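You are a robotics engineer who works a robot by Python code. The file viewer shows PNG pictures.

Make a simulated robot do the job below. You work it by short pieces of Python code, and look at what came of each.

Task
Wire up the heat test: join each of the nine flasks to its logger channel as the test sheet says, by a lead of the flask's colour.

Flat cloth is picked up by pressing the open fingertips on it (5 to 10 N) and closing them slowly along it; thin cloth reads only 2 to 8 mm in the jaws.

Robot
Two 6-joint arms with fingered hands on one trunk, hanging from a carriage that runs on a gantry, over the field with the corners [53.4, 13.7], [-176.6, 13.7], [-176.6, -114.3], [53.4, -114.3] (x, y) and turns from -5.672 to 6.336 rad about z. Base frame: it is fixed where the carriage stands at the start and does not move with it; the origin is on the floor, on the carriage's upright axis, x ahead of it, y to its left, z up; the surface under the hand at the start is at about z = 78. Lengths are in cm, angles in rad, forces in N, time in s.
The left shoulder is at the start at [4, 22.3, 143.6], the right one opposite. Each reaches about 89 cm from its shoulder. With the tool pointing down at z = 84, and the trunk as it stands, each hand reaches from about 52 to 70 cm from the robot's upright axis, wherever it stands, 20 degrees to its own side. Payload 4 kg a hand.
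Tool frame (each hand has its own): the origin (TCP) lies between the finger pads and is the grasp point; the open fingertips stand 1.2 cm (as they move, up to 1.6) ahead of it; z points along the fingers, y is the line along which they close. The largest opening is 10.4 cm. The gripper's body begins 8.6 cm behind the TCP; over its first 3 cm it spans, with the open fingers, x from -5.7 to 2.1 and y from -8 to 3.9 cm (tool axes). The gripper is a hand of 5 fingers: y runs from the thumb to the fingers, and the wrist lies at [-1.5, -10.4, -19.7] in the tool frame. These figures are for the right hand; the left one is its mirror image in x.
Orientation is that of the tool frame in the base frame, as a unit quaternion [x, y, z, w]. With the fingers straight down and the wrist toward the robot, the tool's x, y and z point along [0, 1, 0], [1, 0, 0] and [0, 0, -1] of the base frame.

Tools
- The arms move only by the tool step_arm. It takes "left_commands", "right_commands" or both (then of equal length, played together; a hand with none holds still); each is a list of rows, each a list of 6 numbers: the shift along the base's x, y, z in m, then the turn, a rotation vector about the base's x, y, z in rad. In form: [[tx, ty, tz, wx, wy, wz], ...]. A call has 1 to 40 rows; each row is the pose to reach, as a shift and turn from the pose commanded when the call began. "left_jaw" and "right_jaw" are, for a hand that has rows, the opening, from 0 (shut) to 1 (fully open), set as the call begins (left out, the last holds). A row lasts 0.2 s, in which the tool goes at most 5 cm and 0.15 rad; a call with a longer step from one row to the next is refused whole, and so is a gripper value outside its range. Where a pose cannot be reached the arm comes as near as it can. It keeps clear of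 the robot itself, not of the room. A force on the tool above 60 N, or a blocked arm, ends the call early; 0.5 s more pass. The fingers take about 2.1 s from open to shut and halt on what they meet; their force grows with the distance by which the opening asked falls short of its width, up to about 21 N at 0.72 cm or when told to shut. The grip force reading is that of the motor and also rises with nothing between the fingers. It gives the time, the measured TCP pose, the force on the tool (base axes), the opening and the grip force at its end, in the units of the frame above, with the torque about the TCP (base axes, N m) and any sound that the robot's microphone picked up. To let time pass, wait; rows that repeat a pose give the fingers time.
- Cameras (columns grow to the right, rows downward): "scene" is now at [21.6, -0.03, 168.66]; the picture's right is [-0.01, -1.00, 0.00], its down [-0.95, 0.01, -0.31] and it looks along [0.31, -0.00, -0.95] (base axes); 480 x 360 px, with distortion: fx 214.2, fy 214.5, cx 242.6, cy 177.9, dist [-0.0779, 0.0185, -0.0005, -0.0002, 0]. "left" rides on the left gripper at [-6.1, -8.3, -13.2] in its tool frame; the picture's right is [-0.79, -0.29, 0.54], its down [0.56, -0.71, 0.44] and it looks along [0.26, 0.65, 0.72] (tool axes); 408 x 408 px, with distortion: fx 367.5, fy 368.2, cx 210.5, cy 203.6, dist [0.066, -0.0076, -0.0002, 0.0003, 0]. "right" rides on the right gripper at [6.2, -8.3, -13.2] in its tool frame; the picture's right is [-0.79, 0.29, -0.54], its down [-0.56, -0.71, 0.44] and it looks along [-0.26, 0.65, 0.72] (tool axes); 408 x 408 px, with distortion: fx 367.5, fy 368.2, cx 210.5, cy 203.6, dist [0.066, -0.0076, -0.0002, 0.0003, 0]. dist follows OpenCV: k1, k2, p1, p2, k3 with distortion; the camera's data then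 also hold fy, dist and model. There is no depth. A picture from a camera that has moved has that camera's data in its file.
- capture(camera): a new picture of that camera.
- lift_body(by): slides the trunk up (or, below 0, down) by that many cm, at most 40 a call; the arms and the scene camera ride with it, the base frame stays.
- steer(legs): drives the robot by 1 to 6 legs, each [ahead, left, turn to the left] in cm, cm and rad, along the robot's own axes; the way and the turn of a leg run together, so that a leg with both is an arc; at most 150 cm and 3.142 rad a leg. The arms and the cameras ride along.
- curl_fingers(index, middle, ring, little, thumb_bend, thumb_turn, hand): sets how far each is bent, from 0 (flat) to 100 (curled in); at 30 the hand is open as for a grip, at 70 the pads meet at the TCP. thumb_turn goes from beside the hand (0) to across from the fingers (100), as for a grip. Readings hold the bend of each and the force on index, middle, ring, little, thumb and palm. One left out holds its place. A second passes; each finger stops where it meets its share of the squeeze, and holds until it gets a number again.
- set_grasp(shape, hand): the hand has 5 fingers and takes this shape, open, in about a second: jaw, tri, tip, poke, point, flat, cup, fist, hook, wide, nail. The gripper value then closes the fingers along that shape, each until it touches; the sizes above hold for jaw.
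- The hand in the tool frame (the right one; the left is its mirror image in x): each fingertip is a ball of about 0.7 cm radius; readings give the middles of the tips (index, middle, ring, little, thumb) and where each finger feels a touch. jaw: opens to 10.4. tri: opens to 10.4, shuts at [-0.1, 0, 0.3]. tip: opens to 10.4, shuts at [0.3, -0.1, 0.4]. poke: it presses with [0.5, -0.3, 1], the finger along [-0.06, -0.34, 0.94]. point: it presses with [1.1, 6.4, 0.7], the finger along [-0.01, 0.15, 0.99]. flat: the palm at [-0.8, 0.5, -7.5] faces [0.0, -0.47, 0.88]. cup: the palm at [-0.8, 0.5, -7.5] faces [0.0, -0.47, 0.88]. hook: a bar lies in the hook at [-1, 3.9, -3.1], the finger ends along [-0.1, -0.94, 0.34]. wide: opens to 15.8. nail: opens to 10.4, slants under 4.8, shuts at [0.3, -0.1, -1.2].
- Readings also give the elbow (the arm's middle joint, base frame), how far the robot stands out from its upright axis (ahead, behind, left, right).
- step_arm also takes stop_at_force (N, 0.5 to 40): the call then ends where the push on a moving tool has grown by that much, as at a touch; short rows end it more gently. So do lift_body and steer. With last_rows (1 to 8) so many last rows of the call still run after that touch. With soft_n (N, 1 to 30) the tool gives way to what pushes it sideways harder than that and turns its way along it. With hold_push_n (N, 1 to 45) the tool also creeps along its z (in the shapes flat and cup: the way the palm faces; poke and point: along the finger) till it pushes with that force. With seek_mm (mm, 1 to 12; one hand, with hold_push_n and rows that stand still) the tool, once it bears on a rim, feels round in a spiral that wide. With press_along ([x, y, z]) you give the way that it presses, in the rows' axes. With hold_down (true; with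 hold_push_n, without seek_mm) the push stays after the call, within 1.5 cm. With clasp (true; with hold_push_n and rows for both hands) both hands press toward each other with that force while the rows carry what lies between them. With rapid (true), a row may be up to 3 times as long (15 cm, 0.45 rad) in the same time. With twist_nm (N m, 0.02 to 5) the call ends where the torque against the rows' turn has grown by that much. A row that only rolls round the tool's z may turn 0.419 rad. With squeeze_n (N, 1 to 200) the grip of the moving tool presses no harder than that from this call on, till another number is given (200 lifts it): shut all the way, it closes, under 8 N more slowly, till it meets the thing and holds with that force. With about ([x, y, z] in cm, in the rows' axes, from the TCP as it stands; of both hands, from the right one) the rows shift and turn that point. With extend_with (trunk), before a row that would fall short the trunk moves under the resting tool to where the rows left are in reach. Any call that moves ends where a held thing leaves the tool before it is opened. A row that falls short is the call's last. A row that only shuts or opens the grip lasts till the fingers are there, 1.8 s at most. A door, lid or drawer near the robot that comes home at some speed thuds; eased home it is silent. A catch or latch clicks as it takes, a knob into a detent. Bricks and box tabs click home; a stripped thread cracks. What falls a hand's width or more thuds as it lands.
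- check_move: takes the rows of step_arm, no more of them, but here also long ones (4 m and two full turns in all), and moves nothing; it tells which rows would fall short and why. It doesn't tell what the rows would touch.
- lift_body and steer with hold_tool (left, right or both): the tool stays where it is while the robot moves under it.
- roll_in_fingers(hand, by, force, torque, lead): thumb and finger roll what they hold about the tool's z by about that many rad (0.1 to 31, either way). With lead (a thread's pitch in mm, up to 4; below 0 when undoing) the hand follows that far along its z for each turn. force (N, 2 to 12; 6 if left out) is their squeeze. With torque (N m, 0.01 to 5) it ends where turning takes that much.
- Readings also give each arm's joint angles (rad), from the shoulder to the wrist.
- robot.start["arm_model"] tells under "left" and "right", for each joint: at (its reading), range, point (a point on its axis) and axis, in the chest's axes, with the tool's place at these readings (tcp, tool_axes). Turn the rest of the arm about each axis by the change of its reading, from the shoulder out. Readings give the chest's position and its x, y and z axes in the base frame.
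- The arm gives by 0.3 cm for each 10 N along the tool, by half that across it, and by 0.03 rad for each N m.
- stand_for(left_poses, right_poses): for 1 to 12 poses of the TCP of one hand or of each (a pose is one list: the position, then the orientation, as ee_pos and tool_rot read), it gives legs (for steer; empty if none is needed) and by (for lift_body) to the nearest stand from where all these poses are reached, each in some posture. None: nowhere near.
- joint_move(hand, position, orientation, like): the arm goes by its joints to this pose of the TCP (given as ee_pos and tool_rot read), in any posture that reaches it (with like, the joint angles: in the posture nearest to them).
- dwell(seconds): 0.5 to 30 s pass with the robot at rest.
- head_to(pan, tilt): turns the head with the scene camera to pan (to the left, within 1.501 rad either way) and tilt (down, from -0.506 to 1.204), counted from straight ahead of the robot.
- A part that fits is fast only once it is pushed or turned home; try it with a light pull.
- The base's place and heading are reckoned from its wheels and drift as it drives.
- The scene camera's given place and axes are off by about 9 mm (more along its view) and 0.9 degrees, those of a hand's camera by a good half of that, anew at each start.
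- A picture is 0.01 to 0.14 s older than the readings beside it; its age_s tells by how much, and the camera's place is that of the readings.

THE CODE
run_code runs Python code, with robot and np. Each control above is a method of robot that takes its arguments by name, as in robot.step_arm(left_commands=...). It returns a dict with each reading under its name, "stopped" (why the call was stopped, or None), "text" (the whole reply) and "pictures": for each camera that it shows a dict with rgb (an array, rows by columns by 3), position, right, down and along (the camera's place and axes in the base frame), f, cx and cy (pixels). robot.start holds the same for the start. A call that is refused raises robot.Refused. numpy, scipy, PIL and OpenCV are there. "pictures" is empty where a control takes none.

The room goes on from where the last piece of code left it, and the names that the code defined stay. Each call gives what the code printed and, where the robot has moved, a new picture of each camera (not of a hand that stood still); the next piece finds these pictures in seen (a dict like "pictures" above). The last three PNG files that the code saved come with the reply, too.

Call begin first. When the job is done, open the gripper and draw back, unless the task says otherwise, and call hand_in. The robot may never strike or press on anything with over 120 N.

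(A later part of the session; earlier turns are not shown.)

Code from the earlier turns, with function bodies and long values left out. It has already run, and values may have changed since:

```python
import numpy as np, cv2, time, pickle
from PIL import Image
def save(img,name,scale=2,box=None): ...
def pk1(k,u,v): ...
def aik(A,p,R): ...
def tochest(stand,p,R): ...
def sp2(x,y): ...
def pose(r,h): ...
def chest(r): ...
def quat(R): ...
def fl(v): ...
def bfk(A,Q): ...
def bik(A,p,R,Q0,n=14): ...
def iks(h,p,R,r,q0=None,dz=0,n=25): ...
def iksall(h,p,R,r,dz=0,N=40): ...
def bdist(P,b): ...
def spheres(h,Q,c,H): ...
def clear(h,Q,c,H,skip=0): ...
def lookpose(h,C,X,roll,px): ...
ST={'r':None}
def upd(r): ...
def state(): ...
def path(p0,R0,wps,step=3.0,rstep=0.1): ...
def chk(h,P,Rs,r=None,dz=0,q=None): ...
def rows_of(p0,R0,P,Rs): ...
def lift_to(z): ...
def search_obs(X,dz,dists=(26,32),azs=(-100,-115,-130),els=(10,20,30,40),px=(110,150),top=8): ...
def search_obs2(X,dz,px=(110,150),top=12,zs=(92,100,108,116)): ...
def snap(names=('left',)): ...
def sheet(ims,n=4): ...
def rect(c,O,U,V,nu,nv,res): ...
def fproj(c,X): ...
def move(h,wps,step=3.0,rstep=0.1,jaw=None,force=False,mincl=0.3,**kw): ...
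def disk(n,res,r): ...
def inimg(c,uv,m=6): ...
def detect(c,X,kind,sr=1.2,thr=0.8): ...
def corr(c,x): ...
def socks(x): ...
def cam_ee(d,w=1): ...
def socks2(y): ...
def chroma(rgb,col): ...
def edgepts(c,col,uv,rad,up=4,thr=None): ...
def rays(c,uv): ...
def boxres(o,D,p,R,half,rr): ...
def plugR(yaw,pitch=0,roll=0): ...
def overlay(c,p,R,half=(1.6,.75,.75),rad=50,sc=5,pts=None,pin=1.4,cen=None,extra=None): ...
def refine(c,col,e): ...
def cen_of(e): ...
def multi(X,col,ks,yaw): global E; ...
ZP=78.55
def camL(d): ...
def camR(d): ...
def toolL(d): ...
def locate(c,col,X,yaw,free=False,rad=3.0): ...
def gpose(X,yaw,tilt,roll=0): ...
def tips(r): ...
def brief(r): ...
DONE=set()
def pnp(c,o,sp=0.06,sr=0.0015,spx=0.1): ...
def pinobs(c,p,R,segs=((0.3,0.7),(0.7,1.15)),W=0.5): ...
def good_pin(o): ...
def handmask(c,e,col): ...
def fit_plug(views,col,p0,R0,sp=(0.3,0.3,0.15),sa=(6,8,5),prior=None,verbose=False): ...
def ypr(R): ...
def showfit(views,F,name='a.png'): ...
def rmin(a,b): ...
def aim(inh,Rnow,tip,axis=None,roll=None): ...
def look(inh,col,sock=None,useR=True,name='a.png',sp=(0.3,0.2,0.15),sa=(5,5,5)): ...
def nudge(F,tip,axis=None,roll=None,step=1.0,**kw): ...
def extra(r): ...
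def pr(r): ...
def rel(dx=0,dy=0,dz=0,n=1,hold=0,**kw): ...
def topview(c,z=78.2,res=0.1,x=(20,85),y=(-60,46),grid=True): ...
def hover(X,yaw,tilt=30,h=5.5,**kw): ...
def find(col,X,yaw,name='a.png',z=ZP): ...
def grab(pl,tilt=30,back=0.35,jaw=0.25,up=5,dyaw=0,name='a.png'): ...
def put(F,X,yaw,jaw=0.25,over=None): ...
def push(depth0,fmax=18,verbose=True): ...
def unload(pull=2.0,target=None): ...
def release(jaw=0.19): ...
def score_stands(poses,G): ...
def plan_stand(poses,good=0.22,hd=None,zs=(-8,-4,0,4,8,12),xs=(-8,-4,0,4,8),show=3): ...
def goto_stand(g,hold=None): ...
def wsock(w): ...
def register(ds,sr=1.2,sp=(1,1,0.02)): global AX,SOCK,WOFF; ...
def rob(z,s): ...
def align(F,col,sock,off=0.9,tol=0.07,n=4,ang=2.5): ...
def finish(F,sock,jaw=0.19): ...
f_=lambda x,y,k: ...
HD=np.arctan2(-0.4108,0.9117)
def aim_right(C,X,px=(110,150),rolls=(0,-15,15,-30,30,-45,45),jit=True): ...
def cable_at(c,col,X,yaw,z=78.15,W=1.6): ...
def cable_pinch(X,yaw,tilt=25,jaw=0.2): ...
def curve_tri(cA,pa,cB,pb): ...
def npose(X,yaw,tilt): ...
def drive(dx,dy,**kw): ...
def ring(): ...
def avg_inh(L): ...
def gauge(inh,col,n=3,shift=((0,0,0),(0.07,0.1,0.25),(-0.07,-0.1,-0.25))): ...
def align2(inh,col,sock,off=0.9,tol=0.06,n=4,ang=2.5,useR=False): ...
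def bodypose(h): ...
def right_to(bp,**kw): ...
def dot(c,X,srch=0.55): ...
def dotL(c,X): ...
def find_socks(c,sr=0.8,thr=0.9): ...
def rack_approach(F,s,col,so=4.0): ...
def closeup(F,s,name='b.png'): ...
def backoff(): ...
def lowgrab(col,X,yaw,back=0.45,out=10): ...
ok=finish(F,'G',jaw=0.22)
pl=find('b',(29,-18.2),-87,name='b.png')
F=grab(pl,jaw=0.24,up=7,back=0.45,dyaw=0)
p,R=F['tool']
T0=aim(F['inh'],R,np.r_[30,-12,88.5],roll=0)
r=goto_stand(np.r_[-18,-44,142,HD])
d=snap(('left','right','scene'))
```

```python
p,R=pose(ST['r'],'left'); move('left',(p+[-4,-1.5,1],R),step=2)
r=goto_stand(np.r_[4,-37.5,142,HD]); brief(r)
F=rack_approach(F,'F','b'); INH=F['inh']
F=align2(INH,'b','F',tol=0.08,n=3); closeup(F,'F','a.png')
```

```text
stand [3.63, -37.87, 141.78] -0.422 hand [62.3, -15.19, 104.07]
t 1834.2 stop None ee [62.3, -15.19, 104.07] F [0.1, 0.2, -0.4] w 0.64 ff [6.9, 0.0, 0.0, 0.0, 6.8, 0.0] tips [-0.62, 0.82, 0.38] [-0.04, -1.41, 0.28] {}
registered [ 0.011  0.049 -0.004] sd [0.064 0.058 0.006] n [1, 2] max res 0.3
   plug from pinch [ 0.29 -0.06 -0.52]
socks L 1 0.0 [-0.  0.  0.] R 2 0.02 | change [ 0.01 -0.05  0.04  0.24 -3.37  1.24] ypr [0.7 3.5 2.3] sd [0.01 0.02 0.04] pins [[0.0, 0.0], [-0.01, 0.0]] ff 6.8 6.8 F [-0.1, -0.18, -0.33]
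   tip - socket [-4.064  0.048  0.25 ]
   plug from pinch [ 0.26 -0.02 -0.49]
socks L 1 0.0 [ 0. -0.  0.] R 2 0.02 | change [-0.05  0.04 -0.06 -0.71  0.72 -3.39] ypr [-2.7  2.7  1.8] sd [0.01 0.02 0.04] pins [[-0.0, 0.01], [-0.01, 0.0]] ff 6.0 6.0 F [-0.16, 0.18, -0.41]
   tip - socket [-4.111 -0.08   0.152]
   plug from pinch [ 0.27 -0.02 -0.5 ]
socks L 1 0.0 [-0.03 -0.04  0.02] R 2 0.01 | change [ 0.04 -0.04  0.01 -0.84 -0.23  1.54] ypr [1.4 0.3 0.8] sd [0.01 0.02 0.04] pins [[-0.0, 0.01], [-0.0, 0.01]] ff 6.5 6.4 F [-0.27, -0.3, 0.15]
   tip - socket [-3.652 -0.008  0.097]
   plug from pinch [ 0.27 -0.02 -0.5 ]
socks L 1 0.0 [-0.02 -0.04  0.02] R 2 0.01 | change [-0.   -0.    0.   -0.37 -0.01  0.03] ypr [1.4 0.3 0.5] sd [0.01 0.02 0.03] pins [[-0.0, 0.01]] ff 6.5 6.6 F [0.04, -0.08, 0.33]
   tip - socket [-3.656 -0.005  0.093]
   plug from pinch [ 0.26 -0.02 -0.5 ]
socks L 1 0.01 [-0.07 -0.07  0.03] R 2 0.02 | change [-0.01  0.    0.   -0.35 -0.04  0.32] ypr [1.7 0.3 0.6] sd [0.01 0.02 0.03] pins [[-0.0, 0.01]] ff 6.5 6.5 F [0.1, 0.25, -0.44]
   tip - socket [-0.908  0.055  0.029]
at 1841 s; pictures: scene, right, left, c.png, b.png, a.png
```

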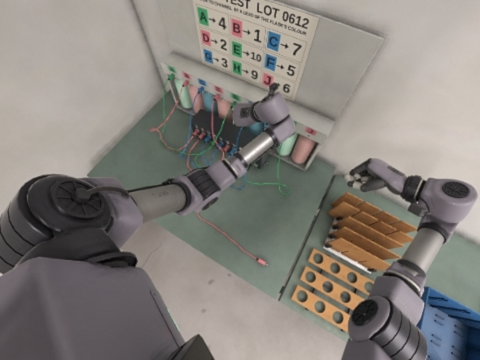

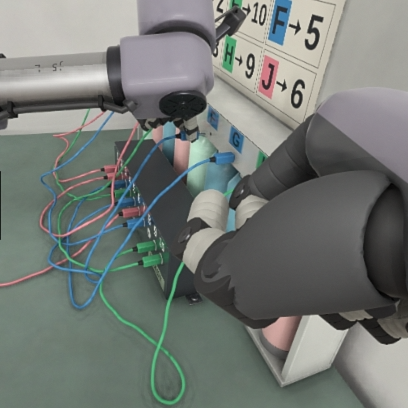

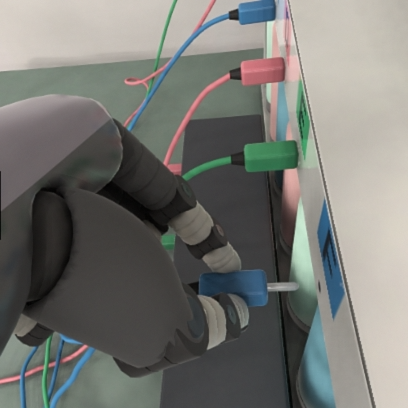

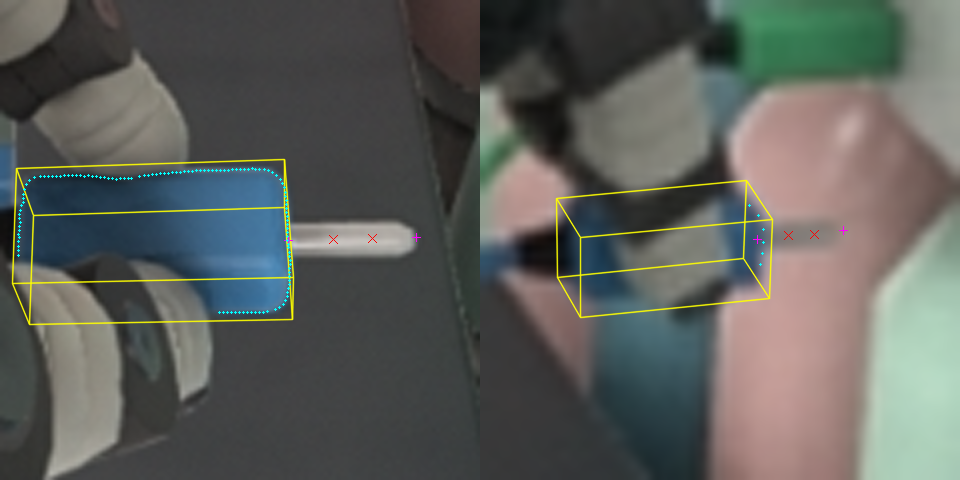

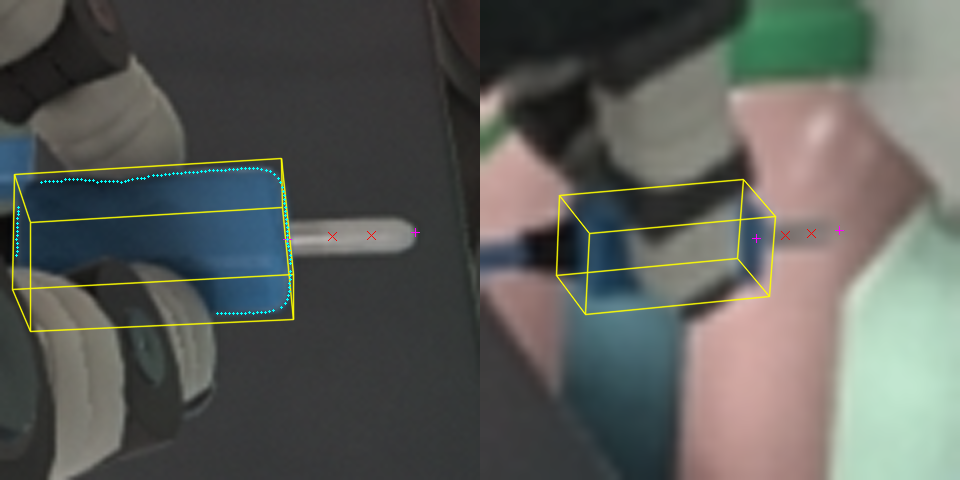

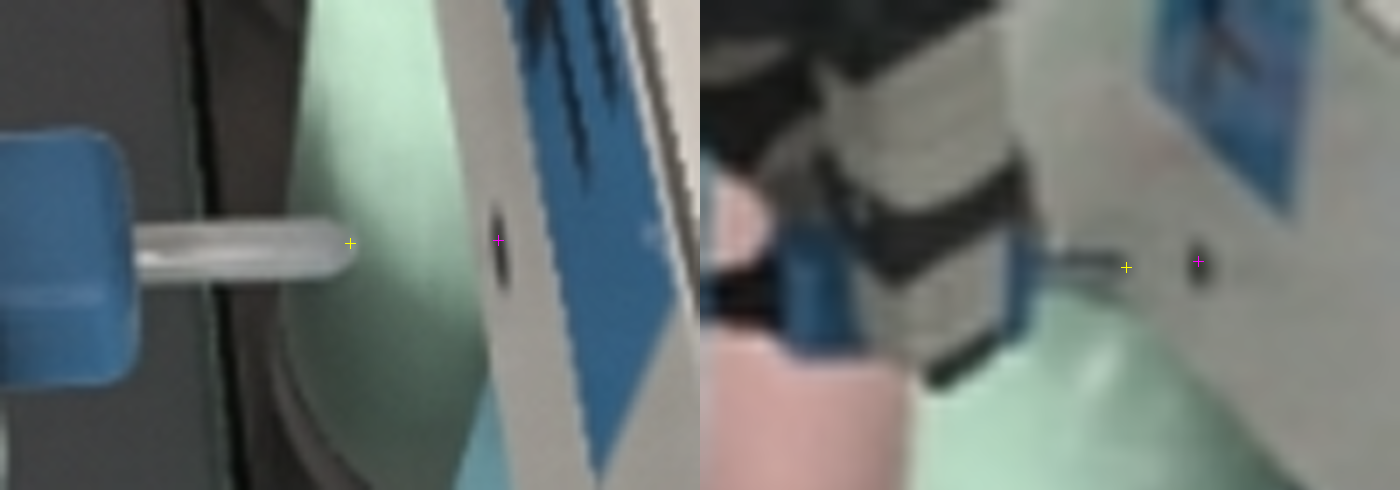

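```python
rel(0,-0.04,-0.03,hold=1)
ok=finish(F,'F',jaw=0.22); print(ok,DONE)
if ok:
    backoff()
    r=goto_stand(np.r_[-26,-48,142,HD])
    move('left',gpose((34,-20,101),-50,30),step=2)
    d=snap(('left','right','scene')); save(d['right']['rgb'],'b.png',2)
    r=goto_stand(np.r_[-33,-64,129,HD])
    hover((32,-46),-82,h=6)
    pl=find('r',(32,-46),-88,name='a.png')
```

```text
0.13:-0.3,-0.3,0.1 | 0.27:-0.5,-0.1,-0.4 | 0.54:-3.0,0.4,0.1 | 0.82:-3.7,-0.1,0.0 | 0.92:-5.1,-0.2,0.3 | 1.09:-8.0,-0.1,0.6 | 1.33:-11.3,0.0,0.9 | 1.66:-10.3,-0.1,0.4 snap | 1.75:-15.0,0.1,2.2
75.34:-9.2,0.6,-0.7 | 75.28:-3.8,-0.2,-1.1 | 75.01:2.1,-0.3,0.7
True {'6', 'G', '3', '7', '4', '9', 'E', 'D', 'A', 'F', '1', 'B', '2', 'H', '5', '10', 'C'}
stand [-25.91, -47.57, 141.7] -0.431 hand [39.36, -25.63, 107.18]
stand [-32.91, -63.82, 129.13] -0.43 hand [26.88, -35.71, 88.7]
plug [ 32.13 -46.12  78.55] -89.3 inliers 1.0
at 1873 s; pictures: scene, right, left, b.png, a.png
```

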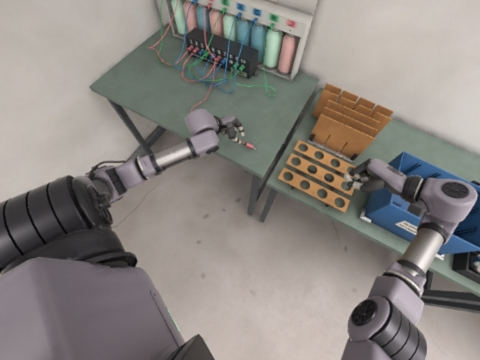

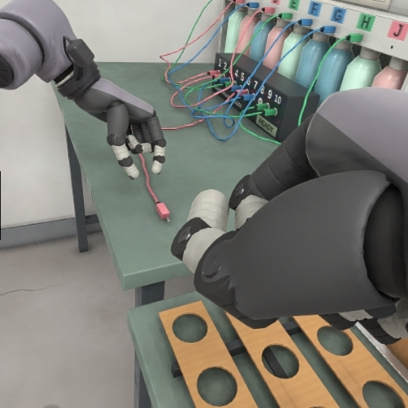

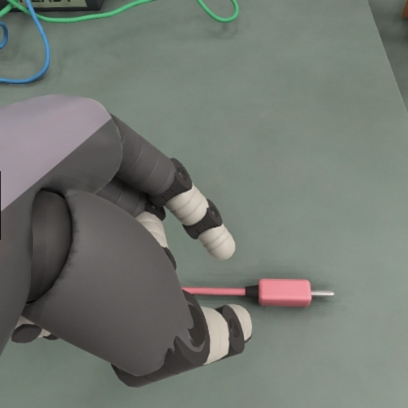

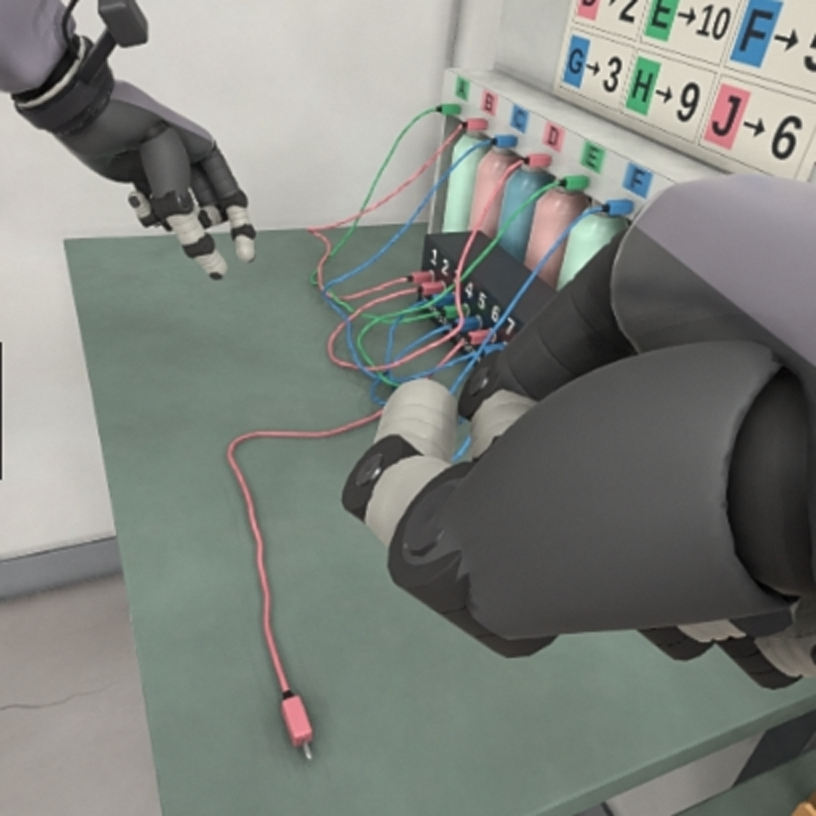

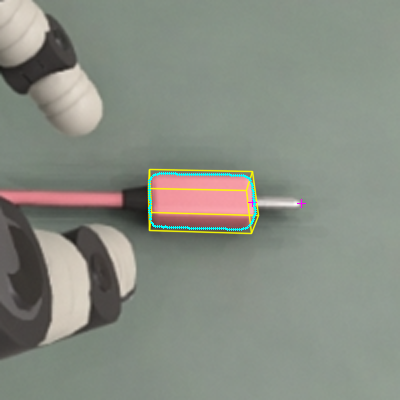

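```python
F=grab(pl,jaw=0.24,up=7,back=0.45,dyaw=1)
p,R=F['tool']
T0=aim(F['inh'],R,np.r_[32,-40,89],roll=0)
r=move('left',[gpose((31,-43,88.5),-45,30),T0],step=1.5); brief(r)
r=goto_stand(np.r_[-20,-62,142,HD]); brief(r)
d=snap(('left','right','scene')); save(d['right']['rgb'],'a.png',4,(0,60,260,300))
```

```text
STOPPED stopped in row 12 (left hand): the force on the tool changed by as much as was asked; the commanded pose now lies on the row's line, as far along as the tool got
tips z [78.94 78.91]
t 1880.2 stop None ee [32.25, -45.28, 79.1] F [-1.04, -0.53, 4.19] w 0.56 ff [15.2, 0.0, 0.0, 0.0, 19.7, 0.1] tips [-0.62, 0.7, 0.42] [0.13, -1.28, 0.25] {}
on table [ 32.05 -46.02  78.55] [-93.8  -0.3   2.2] in hand [-0.345 -0.361  0.935] [-0.808 -0.304  0.505]
t 1883.2 stop None ee [32.1, -45.2, 86.0] F [0.6, 0.6, 0.2] w 0.55 ff [7.9, 0.0, 0.0, 0.1, 7.9, 0.1] tips [-0.62, 0.83, 0.42] [-0.09, -1.4, 0.33] {}
   plug from pinch [ 0.37 -0.01 -0.46]
socks L 0 0 [0. 0. 0.] R 2 0.07 | change [ 0.08  0.06  0.03 -0.2  -0.96  4.23] ypr [-89.7   0.8   2.1] sd [0.01 0.04 0.11] pins [[0.0, -0.0]] ff 7.9 7.9 F [0.11, 0.05, -0.21]
t 1887.3 stop None ee [28.2, -39.79, 89.4] F [0.2, -0.2, 0.6] w 0.42 ff [7.6, 0.1, 0.0, 0.0, 7.4, 0.0] tips [-0.59, 0.79, 0.46] [-0.09, -1.4, 0.33] {}
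stand [-19.83, -62.01, 141.9] -0.436 hand [41.2, -38.2, 102.33]
t 1891.0 stop None ee [41.2, -38.2, 102.33] F [-0.3, -0.3, -0.2] w 0.48 ff [7.9, 0.1, 0.1, 0.0, 7.9, 0.0] tips [-0.59, 0.79, 0.46] [-0.02, -1.38, 0.33] {}
at 1892 s; pictures: scene, right, left, a.png
```

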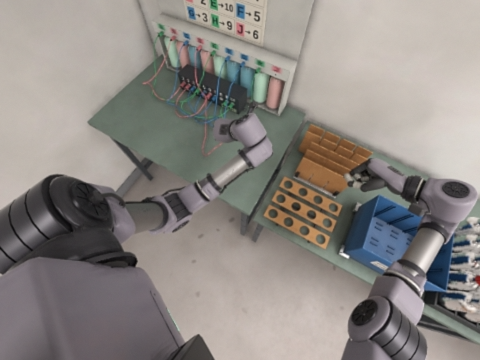

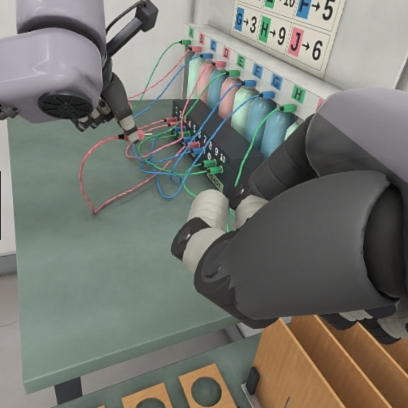

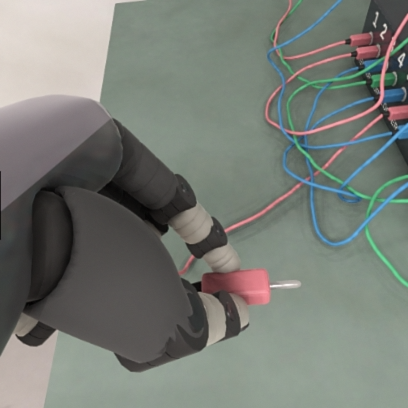

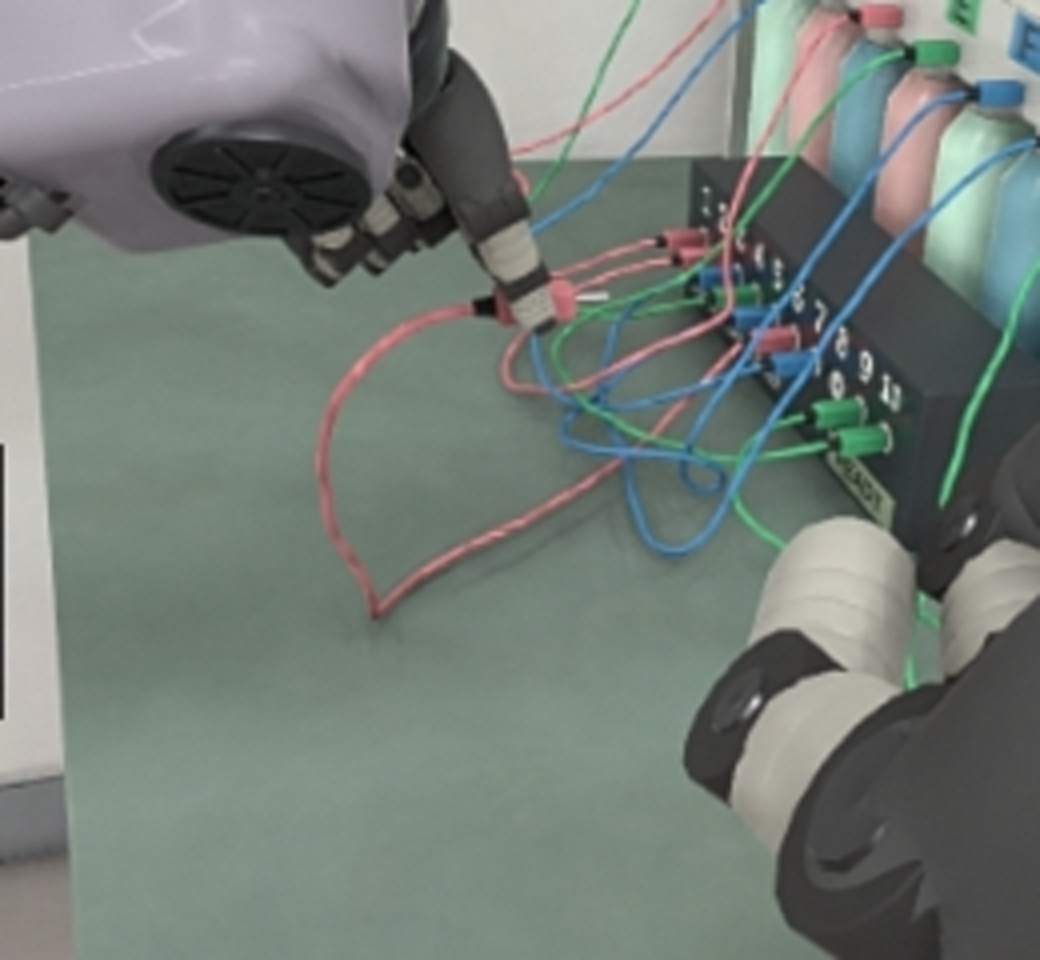

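```python
p,R=pose(ST['r'],'left'); move('left',(p+[-3,-2,1.5],R),step=2)
r=goto_stand(np.r_[4,-61.5,142,HD]); brief(r)
F=rack_approach(F,'J','r'); INH=F['inh']
F=align2(INH,'r','J',tol=0.08,n=3); closeup(F,'J','a.png')
```

```text
stand [3.99, -61.41, 141.89] -0.432 hand [62.1, -39.59, 103.9]
t 1895.1 stop None ee [62.1, -39.59, 103.9] F [-0.3, 0.2, 0.2] w 0.48 ff [7.9, 0.0, 0.0, 0.0, 7.8, 0.0] tips [-0.58, 0.82, 0.39] [-0.02, -1.38, 0.33] {}
registered [ 0.075  0.048 -0.004] sd [0.552 0.327 0.017] n [1] max res 0.1
   plug from pinch [ 0.4  -0.06 -0.44]
socks L 0 0 [0. 0. 0.] R 1 0.0 | change [ 0.   -0.06  0.02  0.16 -3.02 -1.09] ypr [-1.5  2.8  2.1] sd [0.01 0.02 0.04] pins [[0.0, 0.01], [0.0, -0.0]] ff 7.8 7.9 F [0.14, 0.31, -0.12]
   tip - socket [-4.286 -0.145  0.257]
   plug from pinch [ 0.4  -0.06 -0.44]
socks L 0 0 [0. 0. 0.] R 1 0.0 | change [ 0.    0.    0.   -0.01 -0.24 -0.19] ypr [-1.7  3.   2.1] sd [0.01 0.02 0.04] pins [[0.0, 0.01], [-0.01, 0.01]] ff 7.9 8.1 F [-0.04, 0.21, 0.0]
   tip - socket [-4.285 -0.159  0.271]
   plug from pinch [ 0.4  -0.07 -0.41]
socks L 1 0.0 [-0.05  0.03  0.02] R 1 0.0 | change [ 0.   -0.01  0.03  0.47 -0.64 -0.26] ypr [-0.4  1.2  2.7] sd [0.01 0.02 0.04] pins [[0.0, 0.01], [-0.02, 0.01]] ff 7.9 7.9 F [-0.32, 0.34, -0.28]
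   tip - socket [-3.662 -0.024  0.088]
   plug from pinch [ 0.4  -0.07 -0.41]
socks L 1 0.0 [-0.05  0.03  0.02] R 1 0.0 | change [ 0.   -0.    0.    0.13 -0.    0.05] ypr [-0.4  1.2  2.8] sd [0.01 0.02 0.03] pins [[0.0, 0.01]] ff 7.9 8.0 F [0.24, -0.12, -0.28]
   tip - socket [-3.663 -0.019  0.092]
   plug from pinch [ 0.39 -0.07 -0.41]
socks L 1 0.01 [-0.1  -0.01  0.03] R 1 0.0 | change [-0.01  0.   -0.    0.1  -0.03  0.03] ypr [-0.4  1.2  2.7] sd [0.01 0.02 0.03] pins [[None, 0.01]] ff 7.9 8.0 F [-0.02, 0.12, -0.18]
   tip - socket [-0.969  0.094  0.003]
   plug from pinch [ 0.39 -0.08 -0.41]
socks L 1 0.01 [-0.06 -0.1   0.03] R 1 0.0 | change [-0.01 -0.   -0.    0.17 -0.04  0.22] ypr [-0.2  1.2  2.8] sd [0.01 0.02 0.03] pins [[None, 0.01]] ff 7.8 7.8 F [-0.02, -0.12, -0.19]
   tip - socket [-0.822  0.025  0.067]
at 1903 s; pictures: scene, right, left, c.png, b.png, a.png
```

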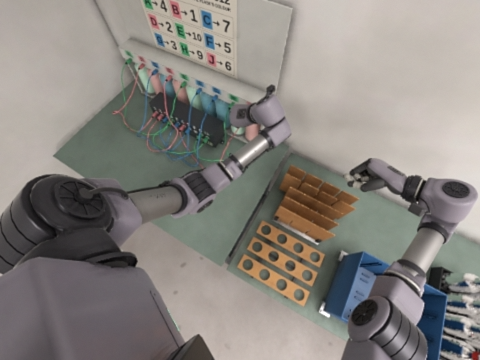

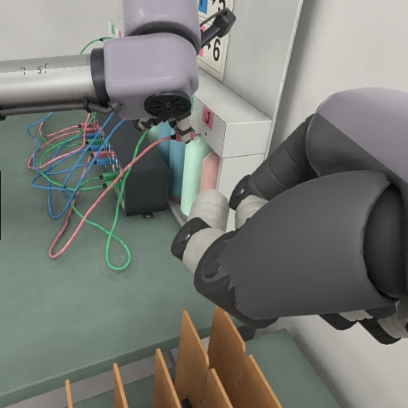

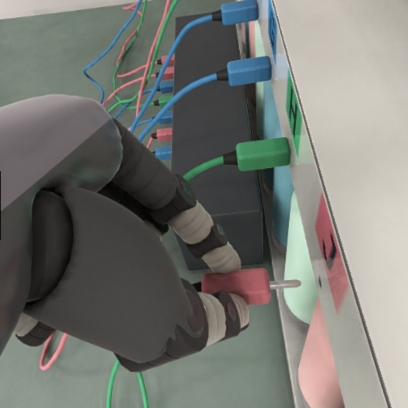

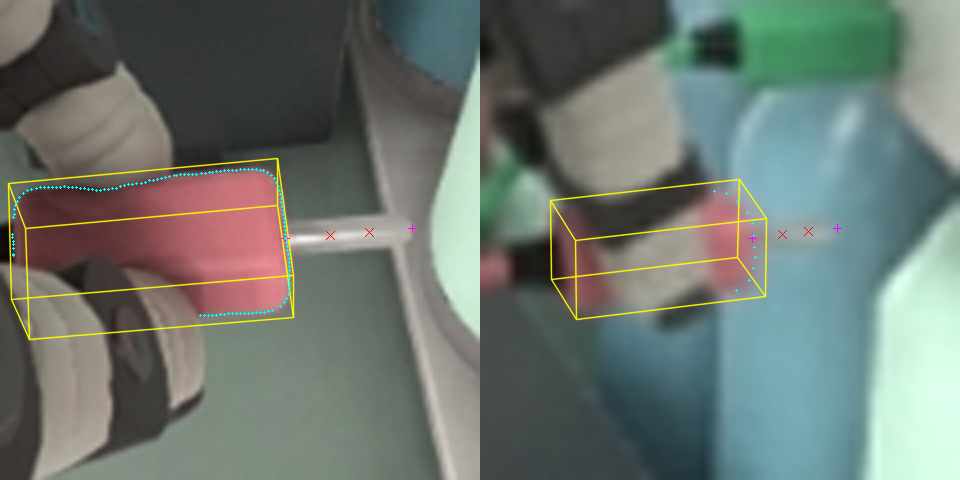

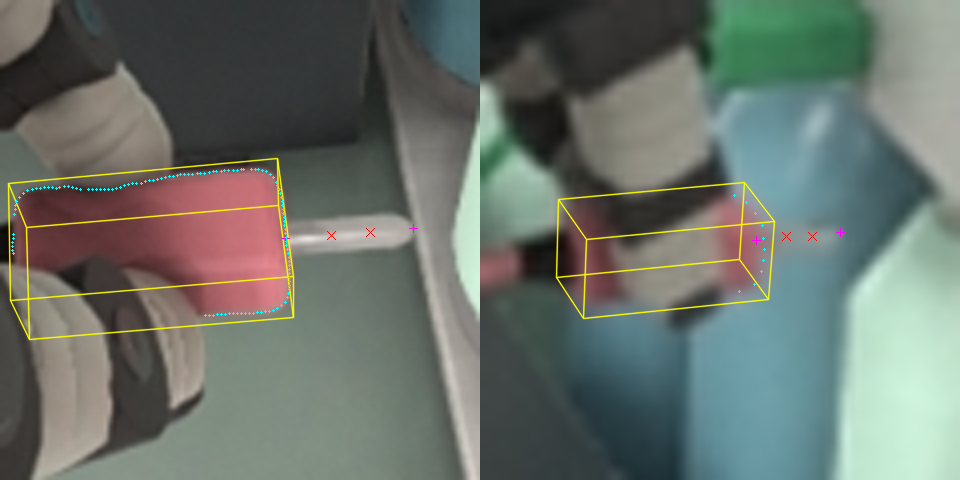

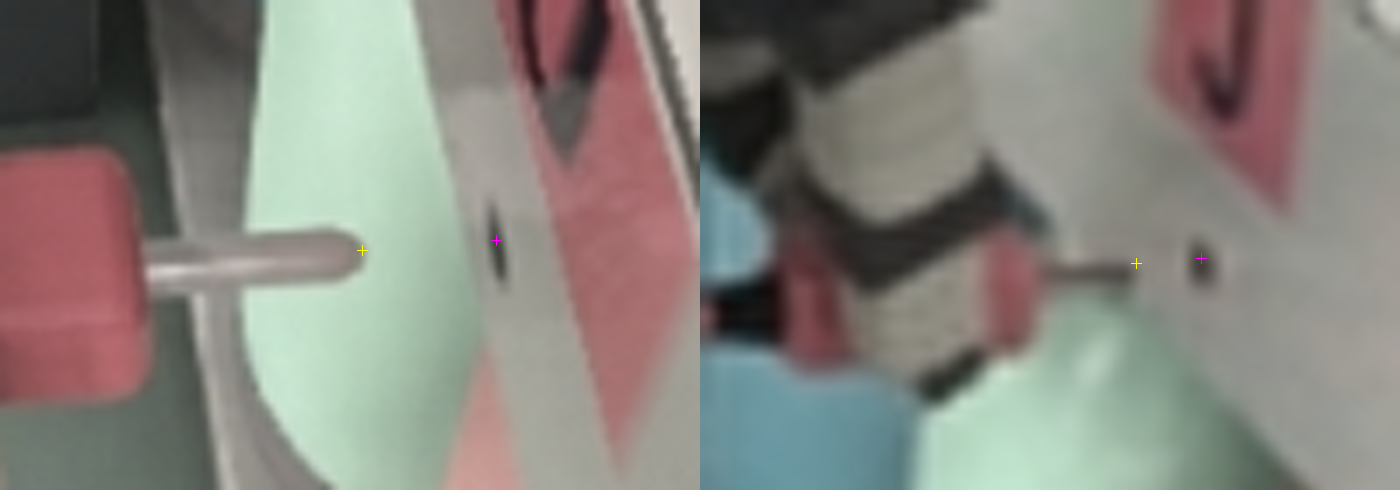

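```python
rel(0,-0.04,0.02,hold=1)
ok=finish(F,'J',jaw=0.22); print(ok,sorted(DONE),len(DONE))
```

```text
-0.00:-0.2,0.2,-0.4 | 0.42:-0.3,0.2,-0.1 | 0.55:-2.3,0.4,0.3 | 0.87:-4.6,0.9,0.2 | 0.96:-5.9,0.4,0.6 | 1.15:-9.3,0.2,1.1 | 1.23:-13.3,0.3,2.4 | 1.70:-10.6,-0.5,0.9 snap | 1.75:-13.9,-0.5,1.0
75.26:-9.4,0.1,0.3 | 75.00:-2.5,0.3,-1.3 | 75.10:-0.1,0.7,0.4 | 75.09:3.0,0.2,0.4
True ['1', '10', '2', '3', '4', '5', '6', '7', '9', 'A', 'B', 'C', 'D', 'E', 'F', 'G', 'H', 'J'] 18
at 1923 s; pictures: scene, left
```

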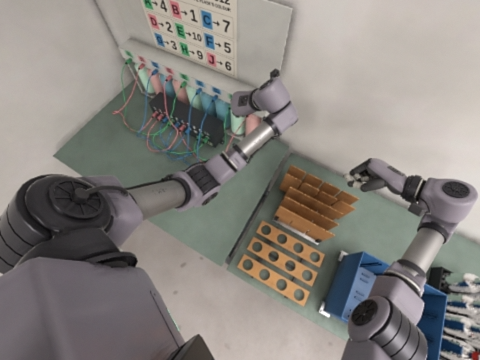

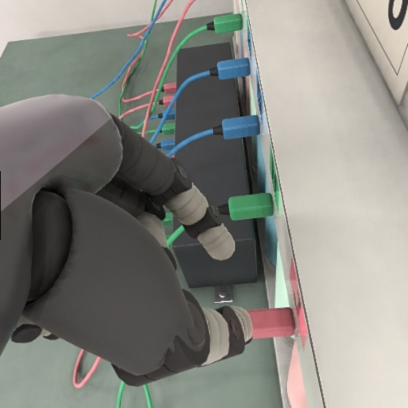

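```python
import inspect
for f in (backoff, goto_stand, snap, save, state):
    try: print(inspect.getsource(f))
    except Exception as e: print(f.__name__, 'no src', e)
s=state()
print(type(s))
try:
    print(s['text'][:2500])
except Exception as e:
    print(s)
```

```text
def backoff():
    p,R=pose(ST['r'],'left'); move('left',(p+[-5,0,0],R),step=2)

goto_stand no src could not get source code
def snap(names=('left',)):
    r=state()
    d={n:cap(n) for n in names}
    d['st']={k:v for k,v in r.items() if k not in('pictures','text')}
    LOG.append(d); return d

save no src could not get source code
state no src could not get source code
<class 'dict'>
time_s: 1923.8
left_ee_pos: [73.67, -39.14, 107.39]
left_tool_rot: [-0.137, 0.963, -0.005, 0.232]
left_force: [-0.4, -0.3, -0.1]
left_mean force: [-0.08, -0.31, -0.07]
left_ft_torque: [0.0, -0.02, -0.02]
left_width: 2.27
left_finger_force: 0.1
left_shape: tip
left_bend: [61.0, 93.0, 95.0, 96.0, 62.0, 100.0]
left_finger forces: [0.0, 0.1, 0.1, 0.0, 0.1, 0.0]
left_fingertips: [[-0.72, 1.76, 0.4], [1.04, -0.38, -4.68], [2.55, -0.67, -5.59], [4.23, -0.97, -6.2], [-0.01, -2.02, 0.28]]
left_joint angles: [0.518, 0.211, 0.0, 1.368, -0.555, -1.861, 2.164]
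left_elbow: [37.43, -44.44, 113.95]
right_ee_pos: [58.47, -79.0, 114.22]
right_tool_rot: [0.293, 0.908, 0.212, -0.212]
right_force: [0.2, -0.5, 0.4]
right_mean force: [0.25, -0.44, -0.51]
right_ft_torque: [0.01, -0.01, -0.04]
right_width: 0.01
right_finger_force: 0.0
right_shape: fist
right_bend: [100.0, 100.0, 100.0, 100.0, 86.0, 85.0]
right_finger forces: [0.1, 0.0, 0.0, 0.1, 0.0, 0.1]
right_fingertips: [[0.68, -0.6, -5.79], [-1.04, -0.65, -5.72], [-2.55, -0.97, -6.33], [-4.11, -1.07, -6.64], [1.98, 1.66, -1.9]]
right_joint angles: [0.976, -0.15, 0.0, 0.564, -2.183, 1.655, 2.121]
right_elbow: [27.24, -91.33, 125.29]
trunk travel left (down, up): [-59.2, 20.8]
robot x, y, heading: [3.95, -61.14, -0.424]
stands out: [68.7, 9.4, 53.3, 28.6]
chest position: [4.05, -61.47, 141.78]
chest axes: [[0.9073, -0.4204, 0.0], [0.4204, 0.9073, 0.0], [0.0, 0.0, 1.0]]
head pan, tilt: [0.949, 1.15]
at 1924 s; pictures: scene
```

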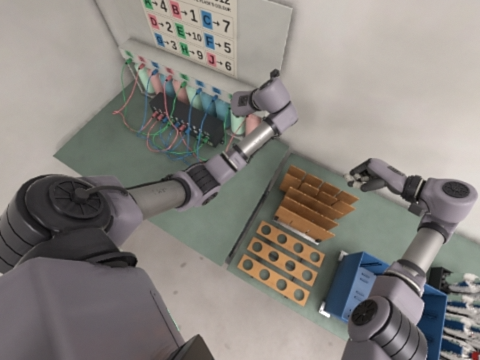

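```python
p,R=pose(ST['r'],'left'); 
move('left',(p+[-6,0,2],R),step=2)
d=snap(('left','right','scene'))
print(d['st']['left_ee_pos'], d['st']['left_force'])
save(d['right']['rgb'],'a.png',2); save(d['left']['rgb'],'b.png',2)
```

```text
Traceback (most recent call last):
  File "code247", line 2, in <module>
    move('left',(p+[-6,0,2],R),step=2)
    ~~~~^^^^^^^^^^^^^^^^^^^^^^^^^^^^^^
RuntimeError: path check: margin [ 0.1   0.07  0.03 -0.  ] clear [ 7.5  8.9 10.4 11.9] other [16.7 16.6 16.6 16.6]
at 1924 s; pictures: none, as the robot has not moved
```

```python
r=state()
print(r['robot x, y, heading'])
h=r['robot x, y, heading'][2]
dx,dy=-10,0
leg=[dx*np.cos(h)+dy*np.sin(h), -dx*np.sin(h)+dy*np.cos(h), 0]
r=robot.steer(legs=[leg])
print(r['stopped'], r['left_ee_pos'], r['left_force'], r['robot x, y, heading'])
d=snap(('left','right','scene'))
save(d['right']['rgb'],'a.png',2); save(d['left']['rgb'],'b.png',2)
```

```text
[3.95, -61.14, -0.424]
None [63.67, -38.83, 107.26] [0.2, -0.4, -0.6] [-5.91, -61.13, -0.427]
at 1926 s; pictures: scene, right, left, a.png, b.png
```

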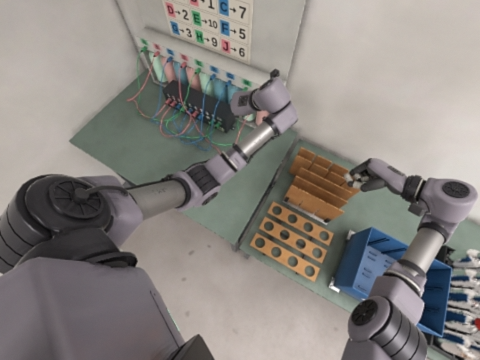

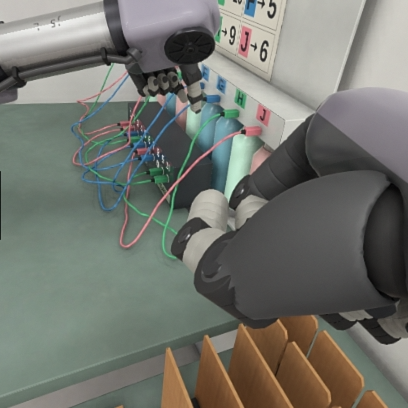

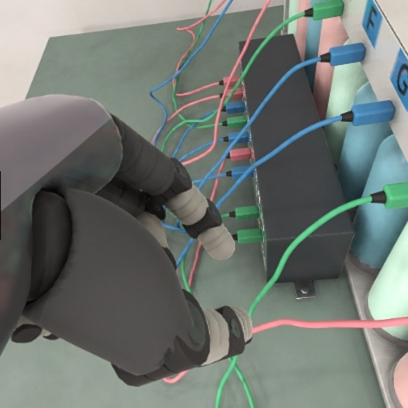

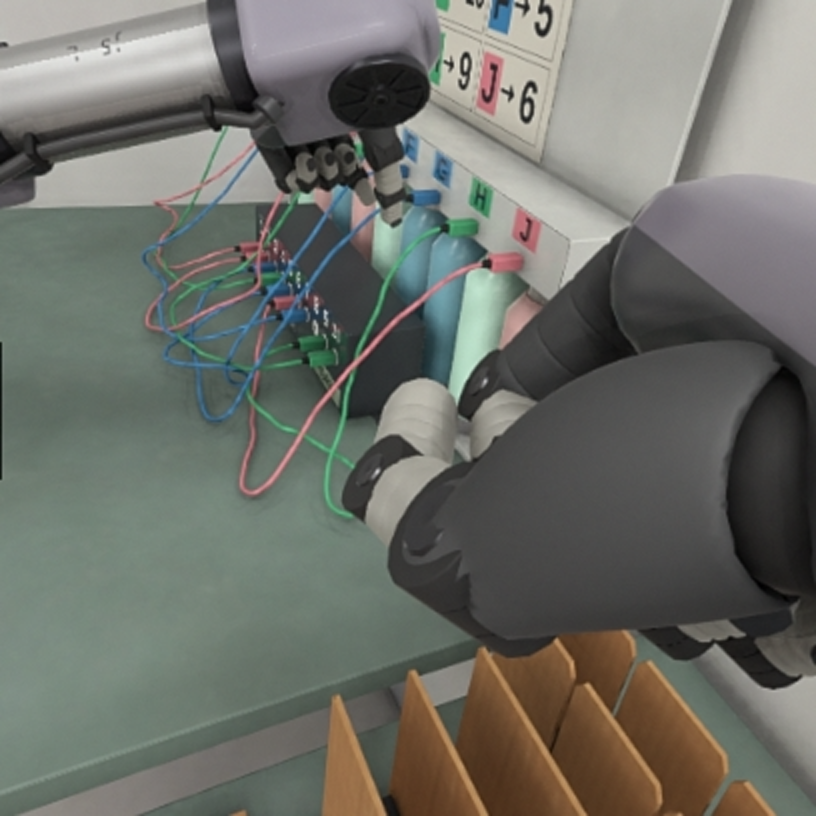

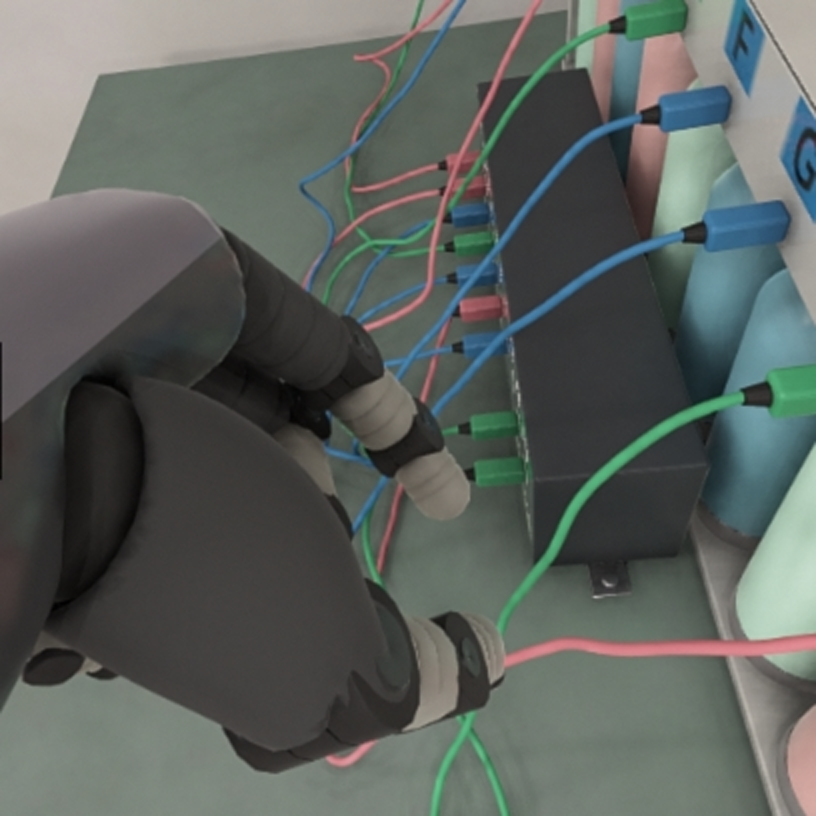

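```python
def drive(dx,dy,dh=0):
    r=state(); h=r['robot x, y, heading'][2]
    leg=[dx*np.cos(h)+dy*np.sin(h), -dx*np.sin(h)+dy*np.cos(h), dh]
    r=robot.steer(legs=[leg])
    print(r['stopped'], r['left_ee_pos'], r['left_force'], r['right_ee_pos'], r['robot x, y, heading'])
    return r
drive(-12,0)
drive(0,33)
d=snap(('left','right','scene'))
save(d['right']['rgb'],'a.png',2); save(d['left']['rgb'],'b.png',2); save(d['scene']['rgb'],'c.png',2)
```

```text
None [51.69, -38.57, 107.29] [-0.1, -0.1, -1.0] [36.43, -78.49, 114.12] [-17.83, -61.41, -0.434]
None [51.91, -5.1, 107.38] [-0.2, 0.3, -0.4] [36.83, -44.96, 114.14] [-17.57, -27.81, -0.425]
at 1932 s; pictures: scene, right, left, a.png, b.png, c.png
```

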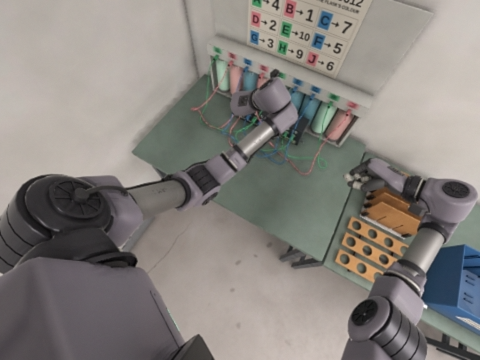

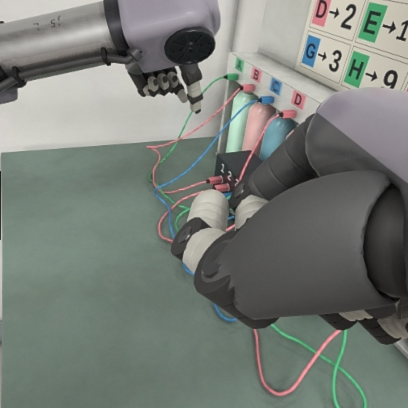

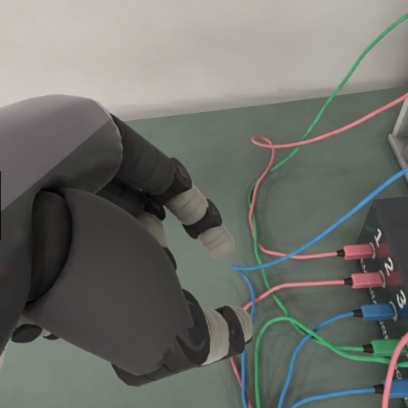

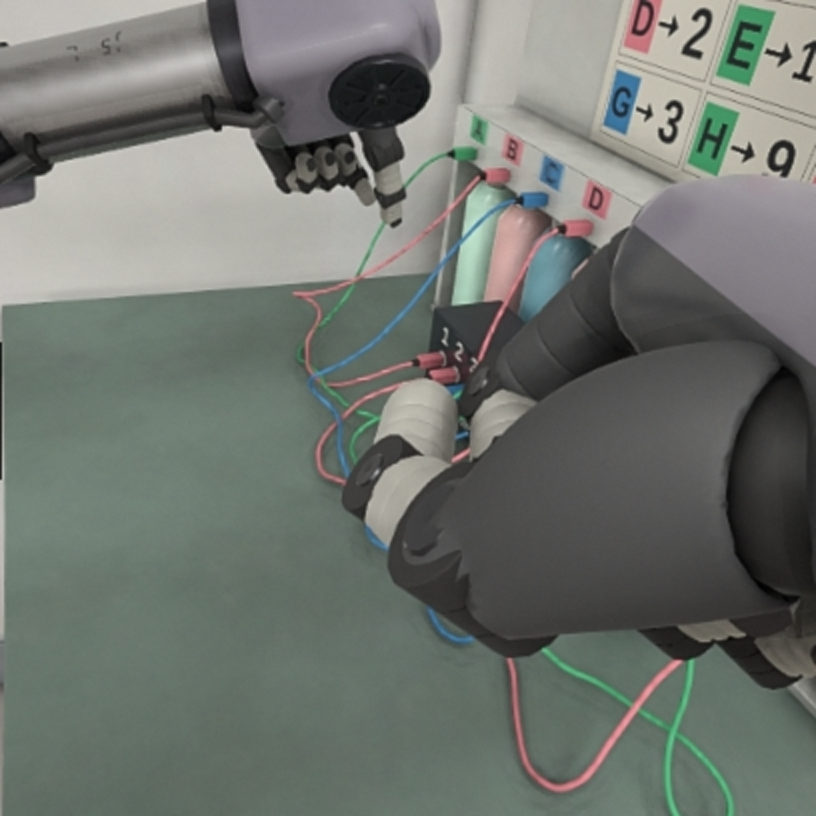

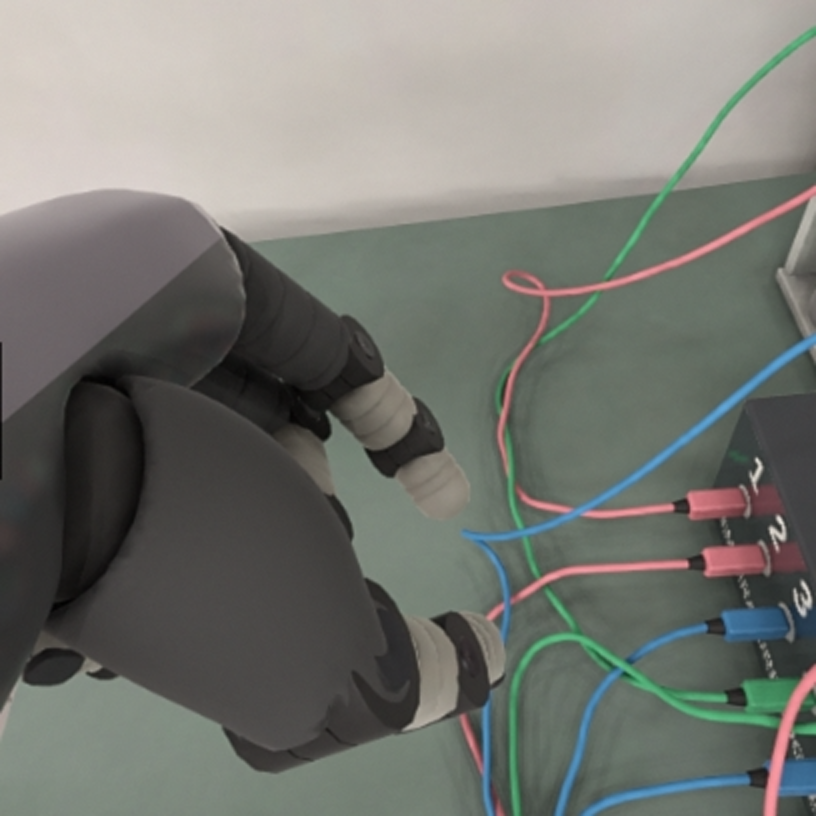

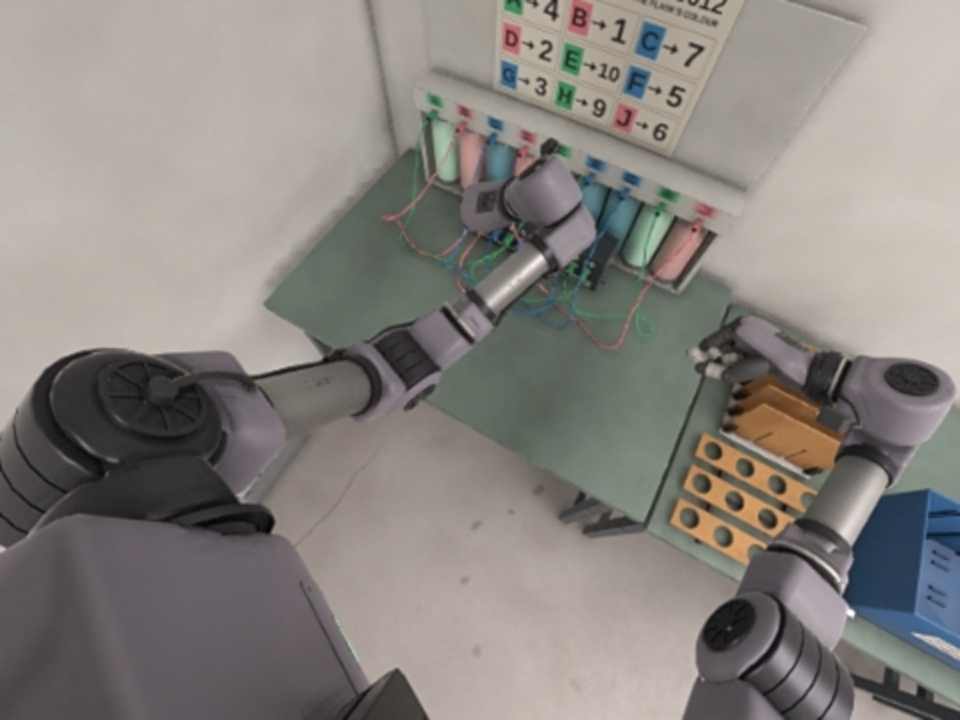

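```python
r=robot.lift_body(by=4); print(r['stopped'], r['left_ee_pos'])
drive(14,-8)
d1=snap(('left','right'))
save(d1['left']['rgb'],'a.png',2)
drive(-3,-16)
d2=snap(('left','right','scene'))
save(d2['left']['rgb'],'b.png',2); save(d2['right']['rgb'],'c.png',2)
```

```text
None [51.89, -4.99, 111.28]
None [65.85, -13.06, 111.31] [-0.4, 0.4, -0.2] [50.83, -52.95, 118.18] [-3.81, -35.52, -0.431]
None [62.84, -29.12, 111.52] [0.3, -0.1, -0.3] [47.94, -68.97, 118.07] [-6.6, -51.8, -0.428]
at 1938 s; pictures: scene, right, left, a.png, b.png, c.png
```

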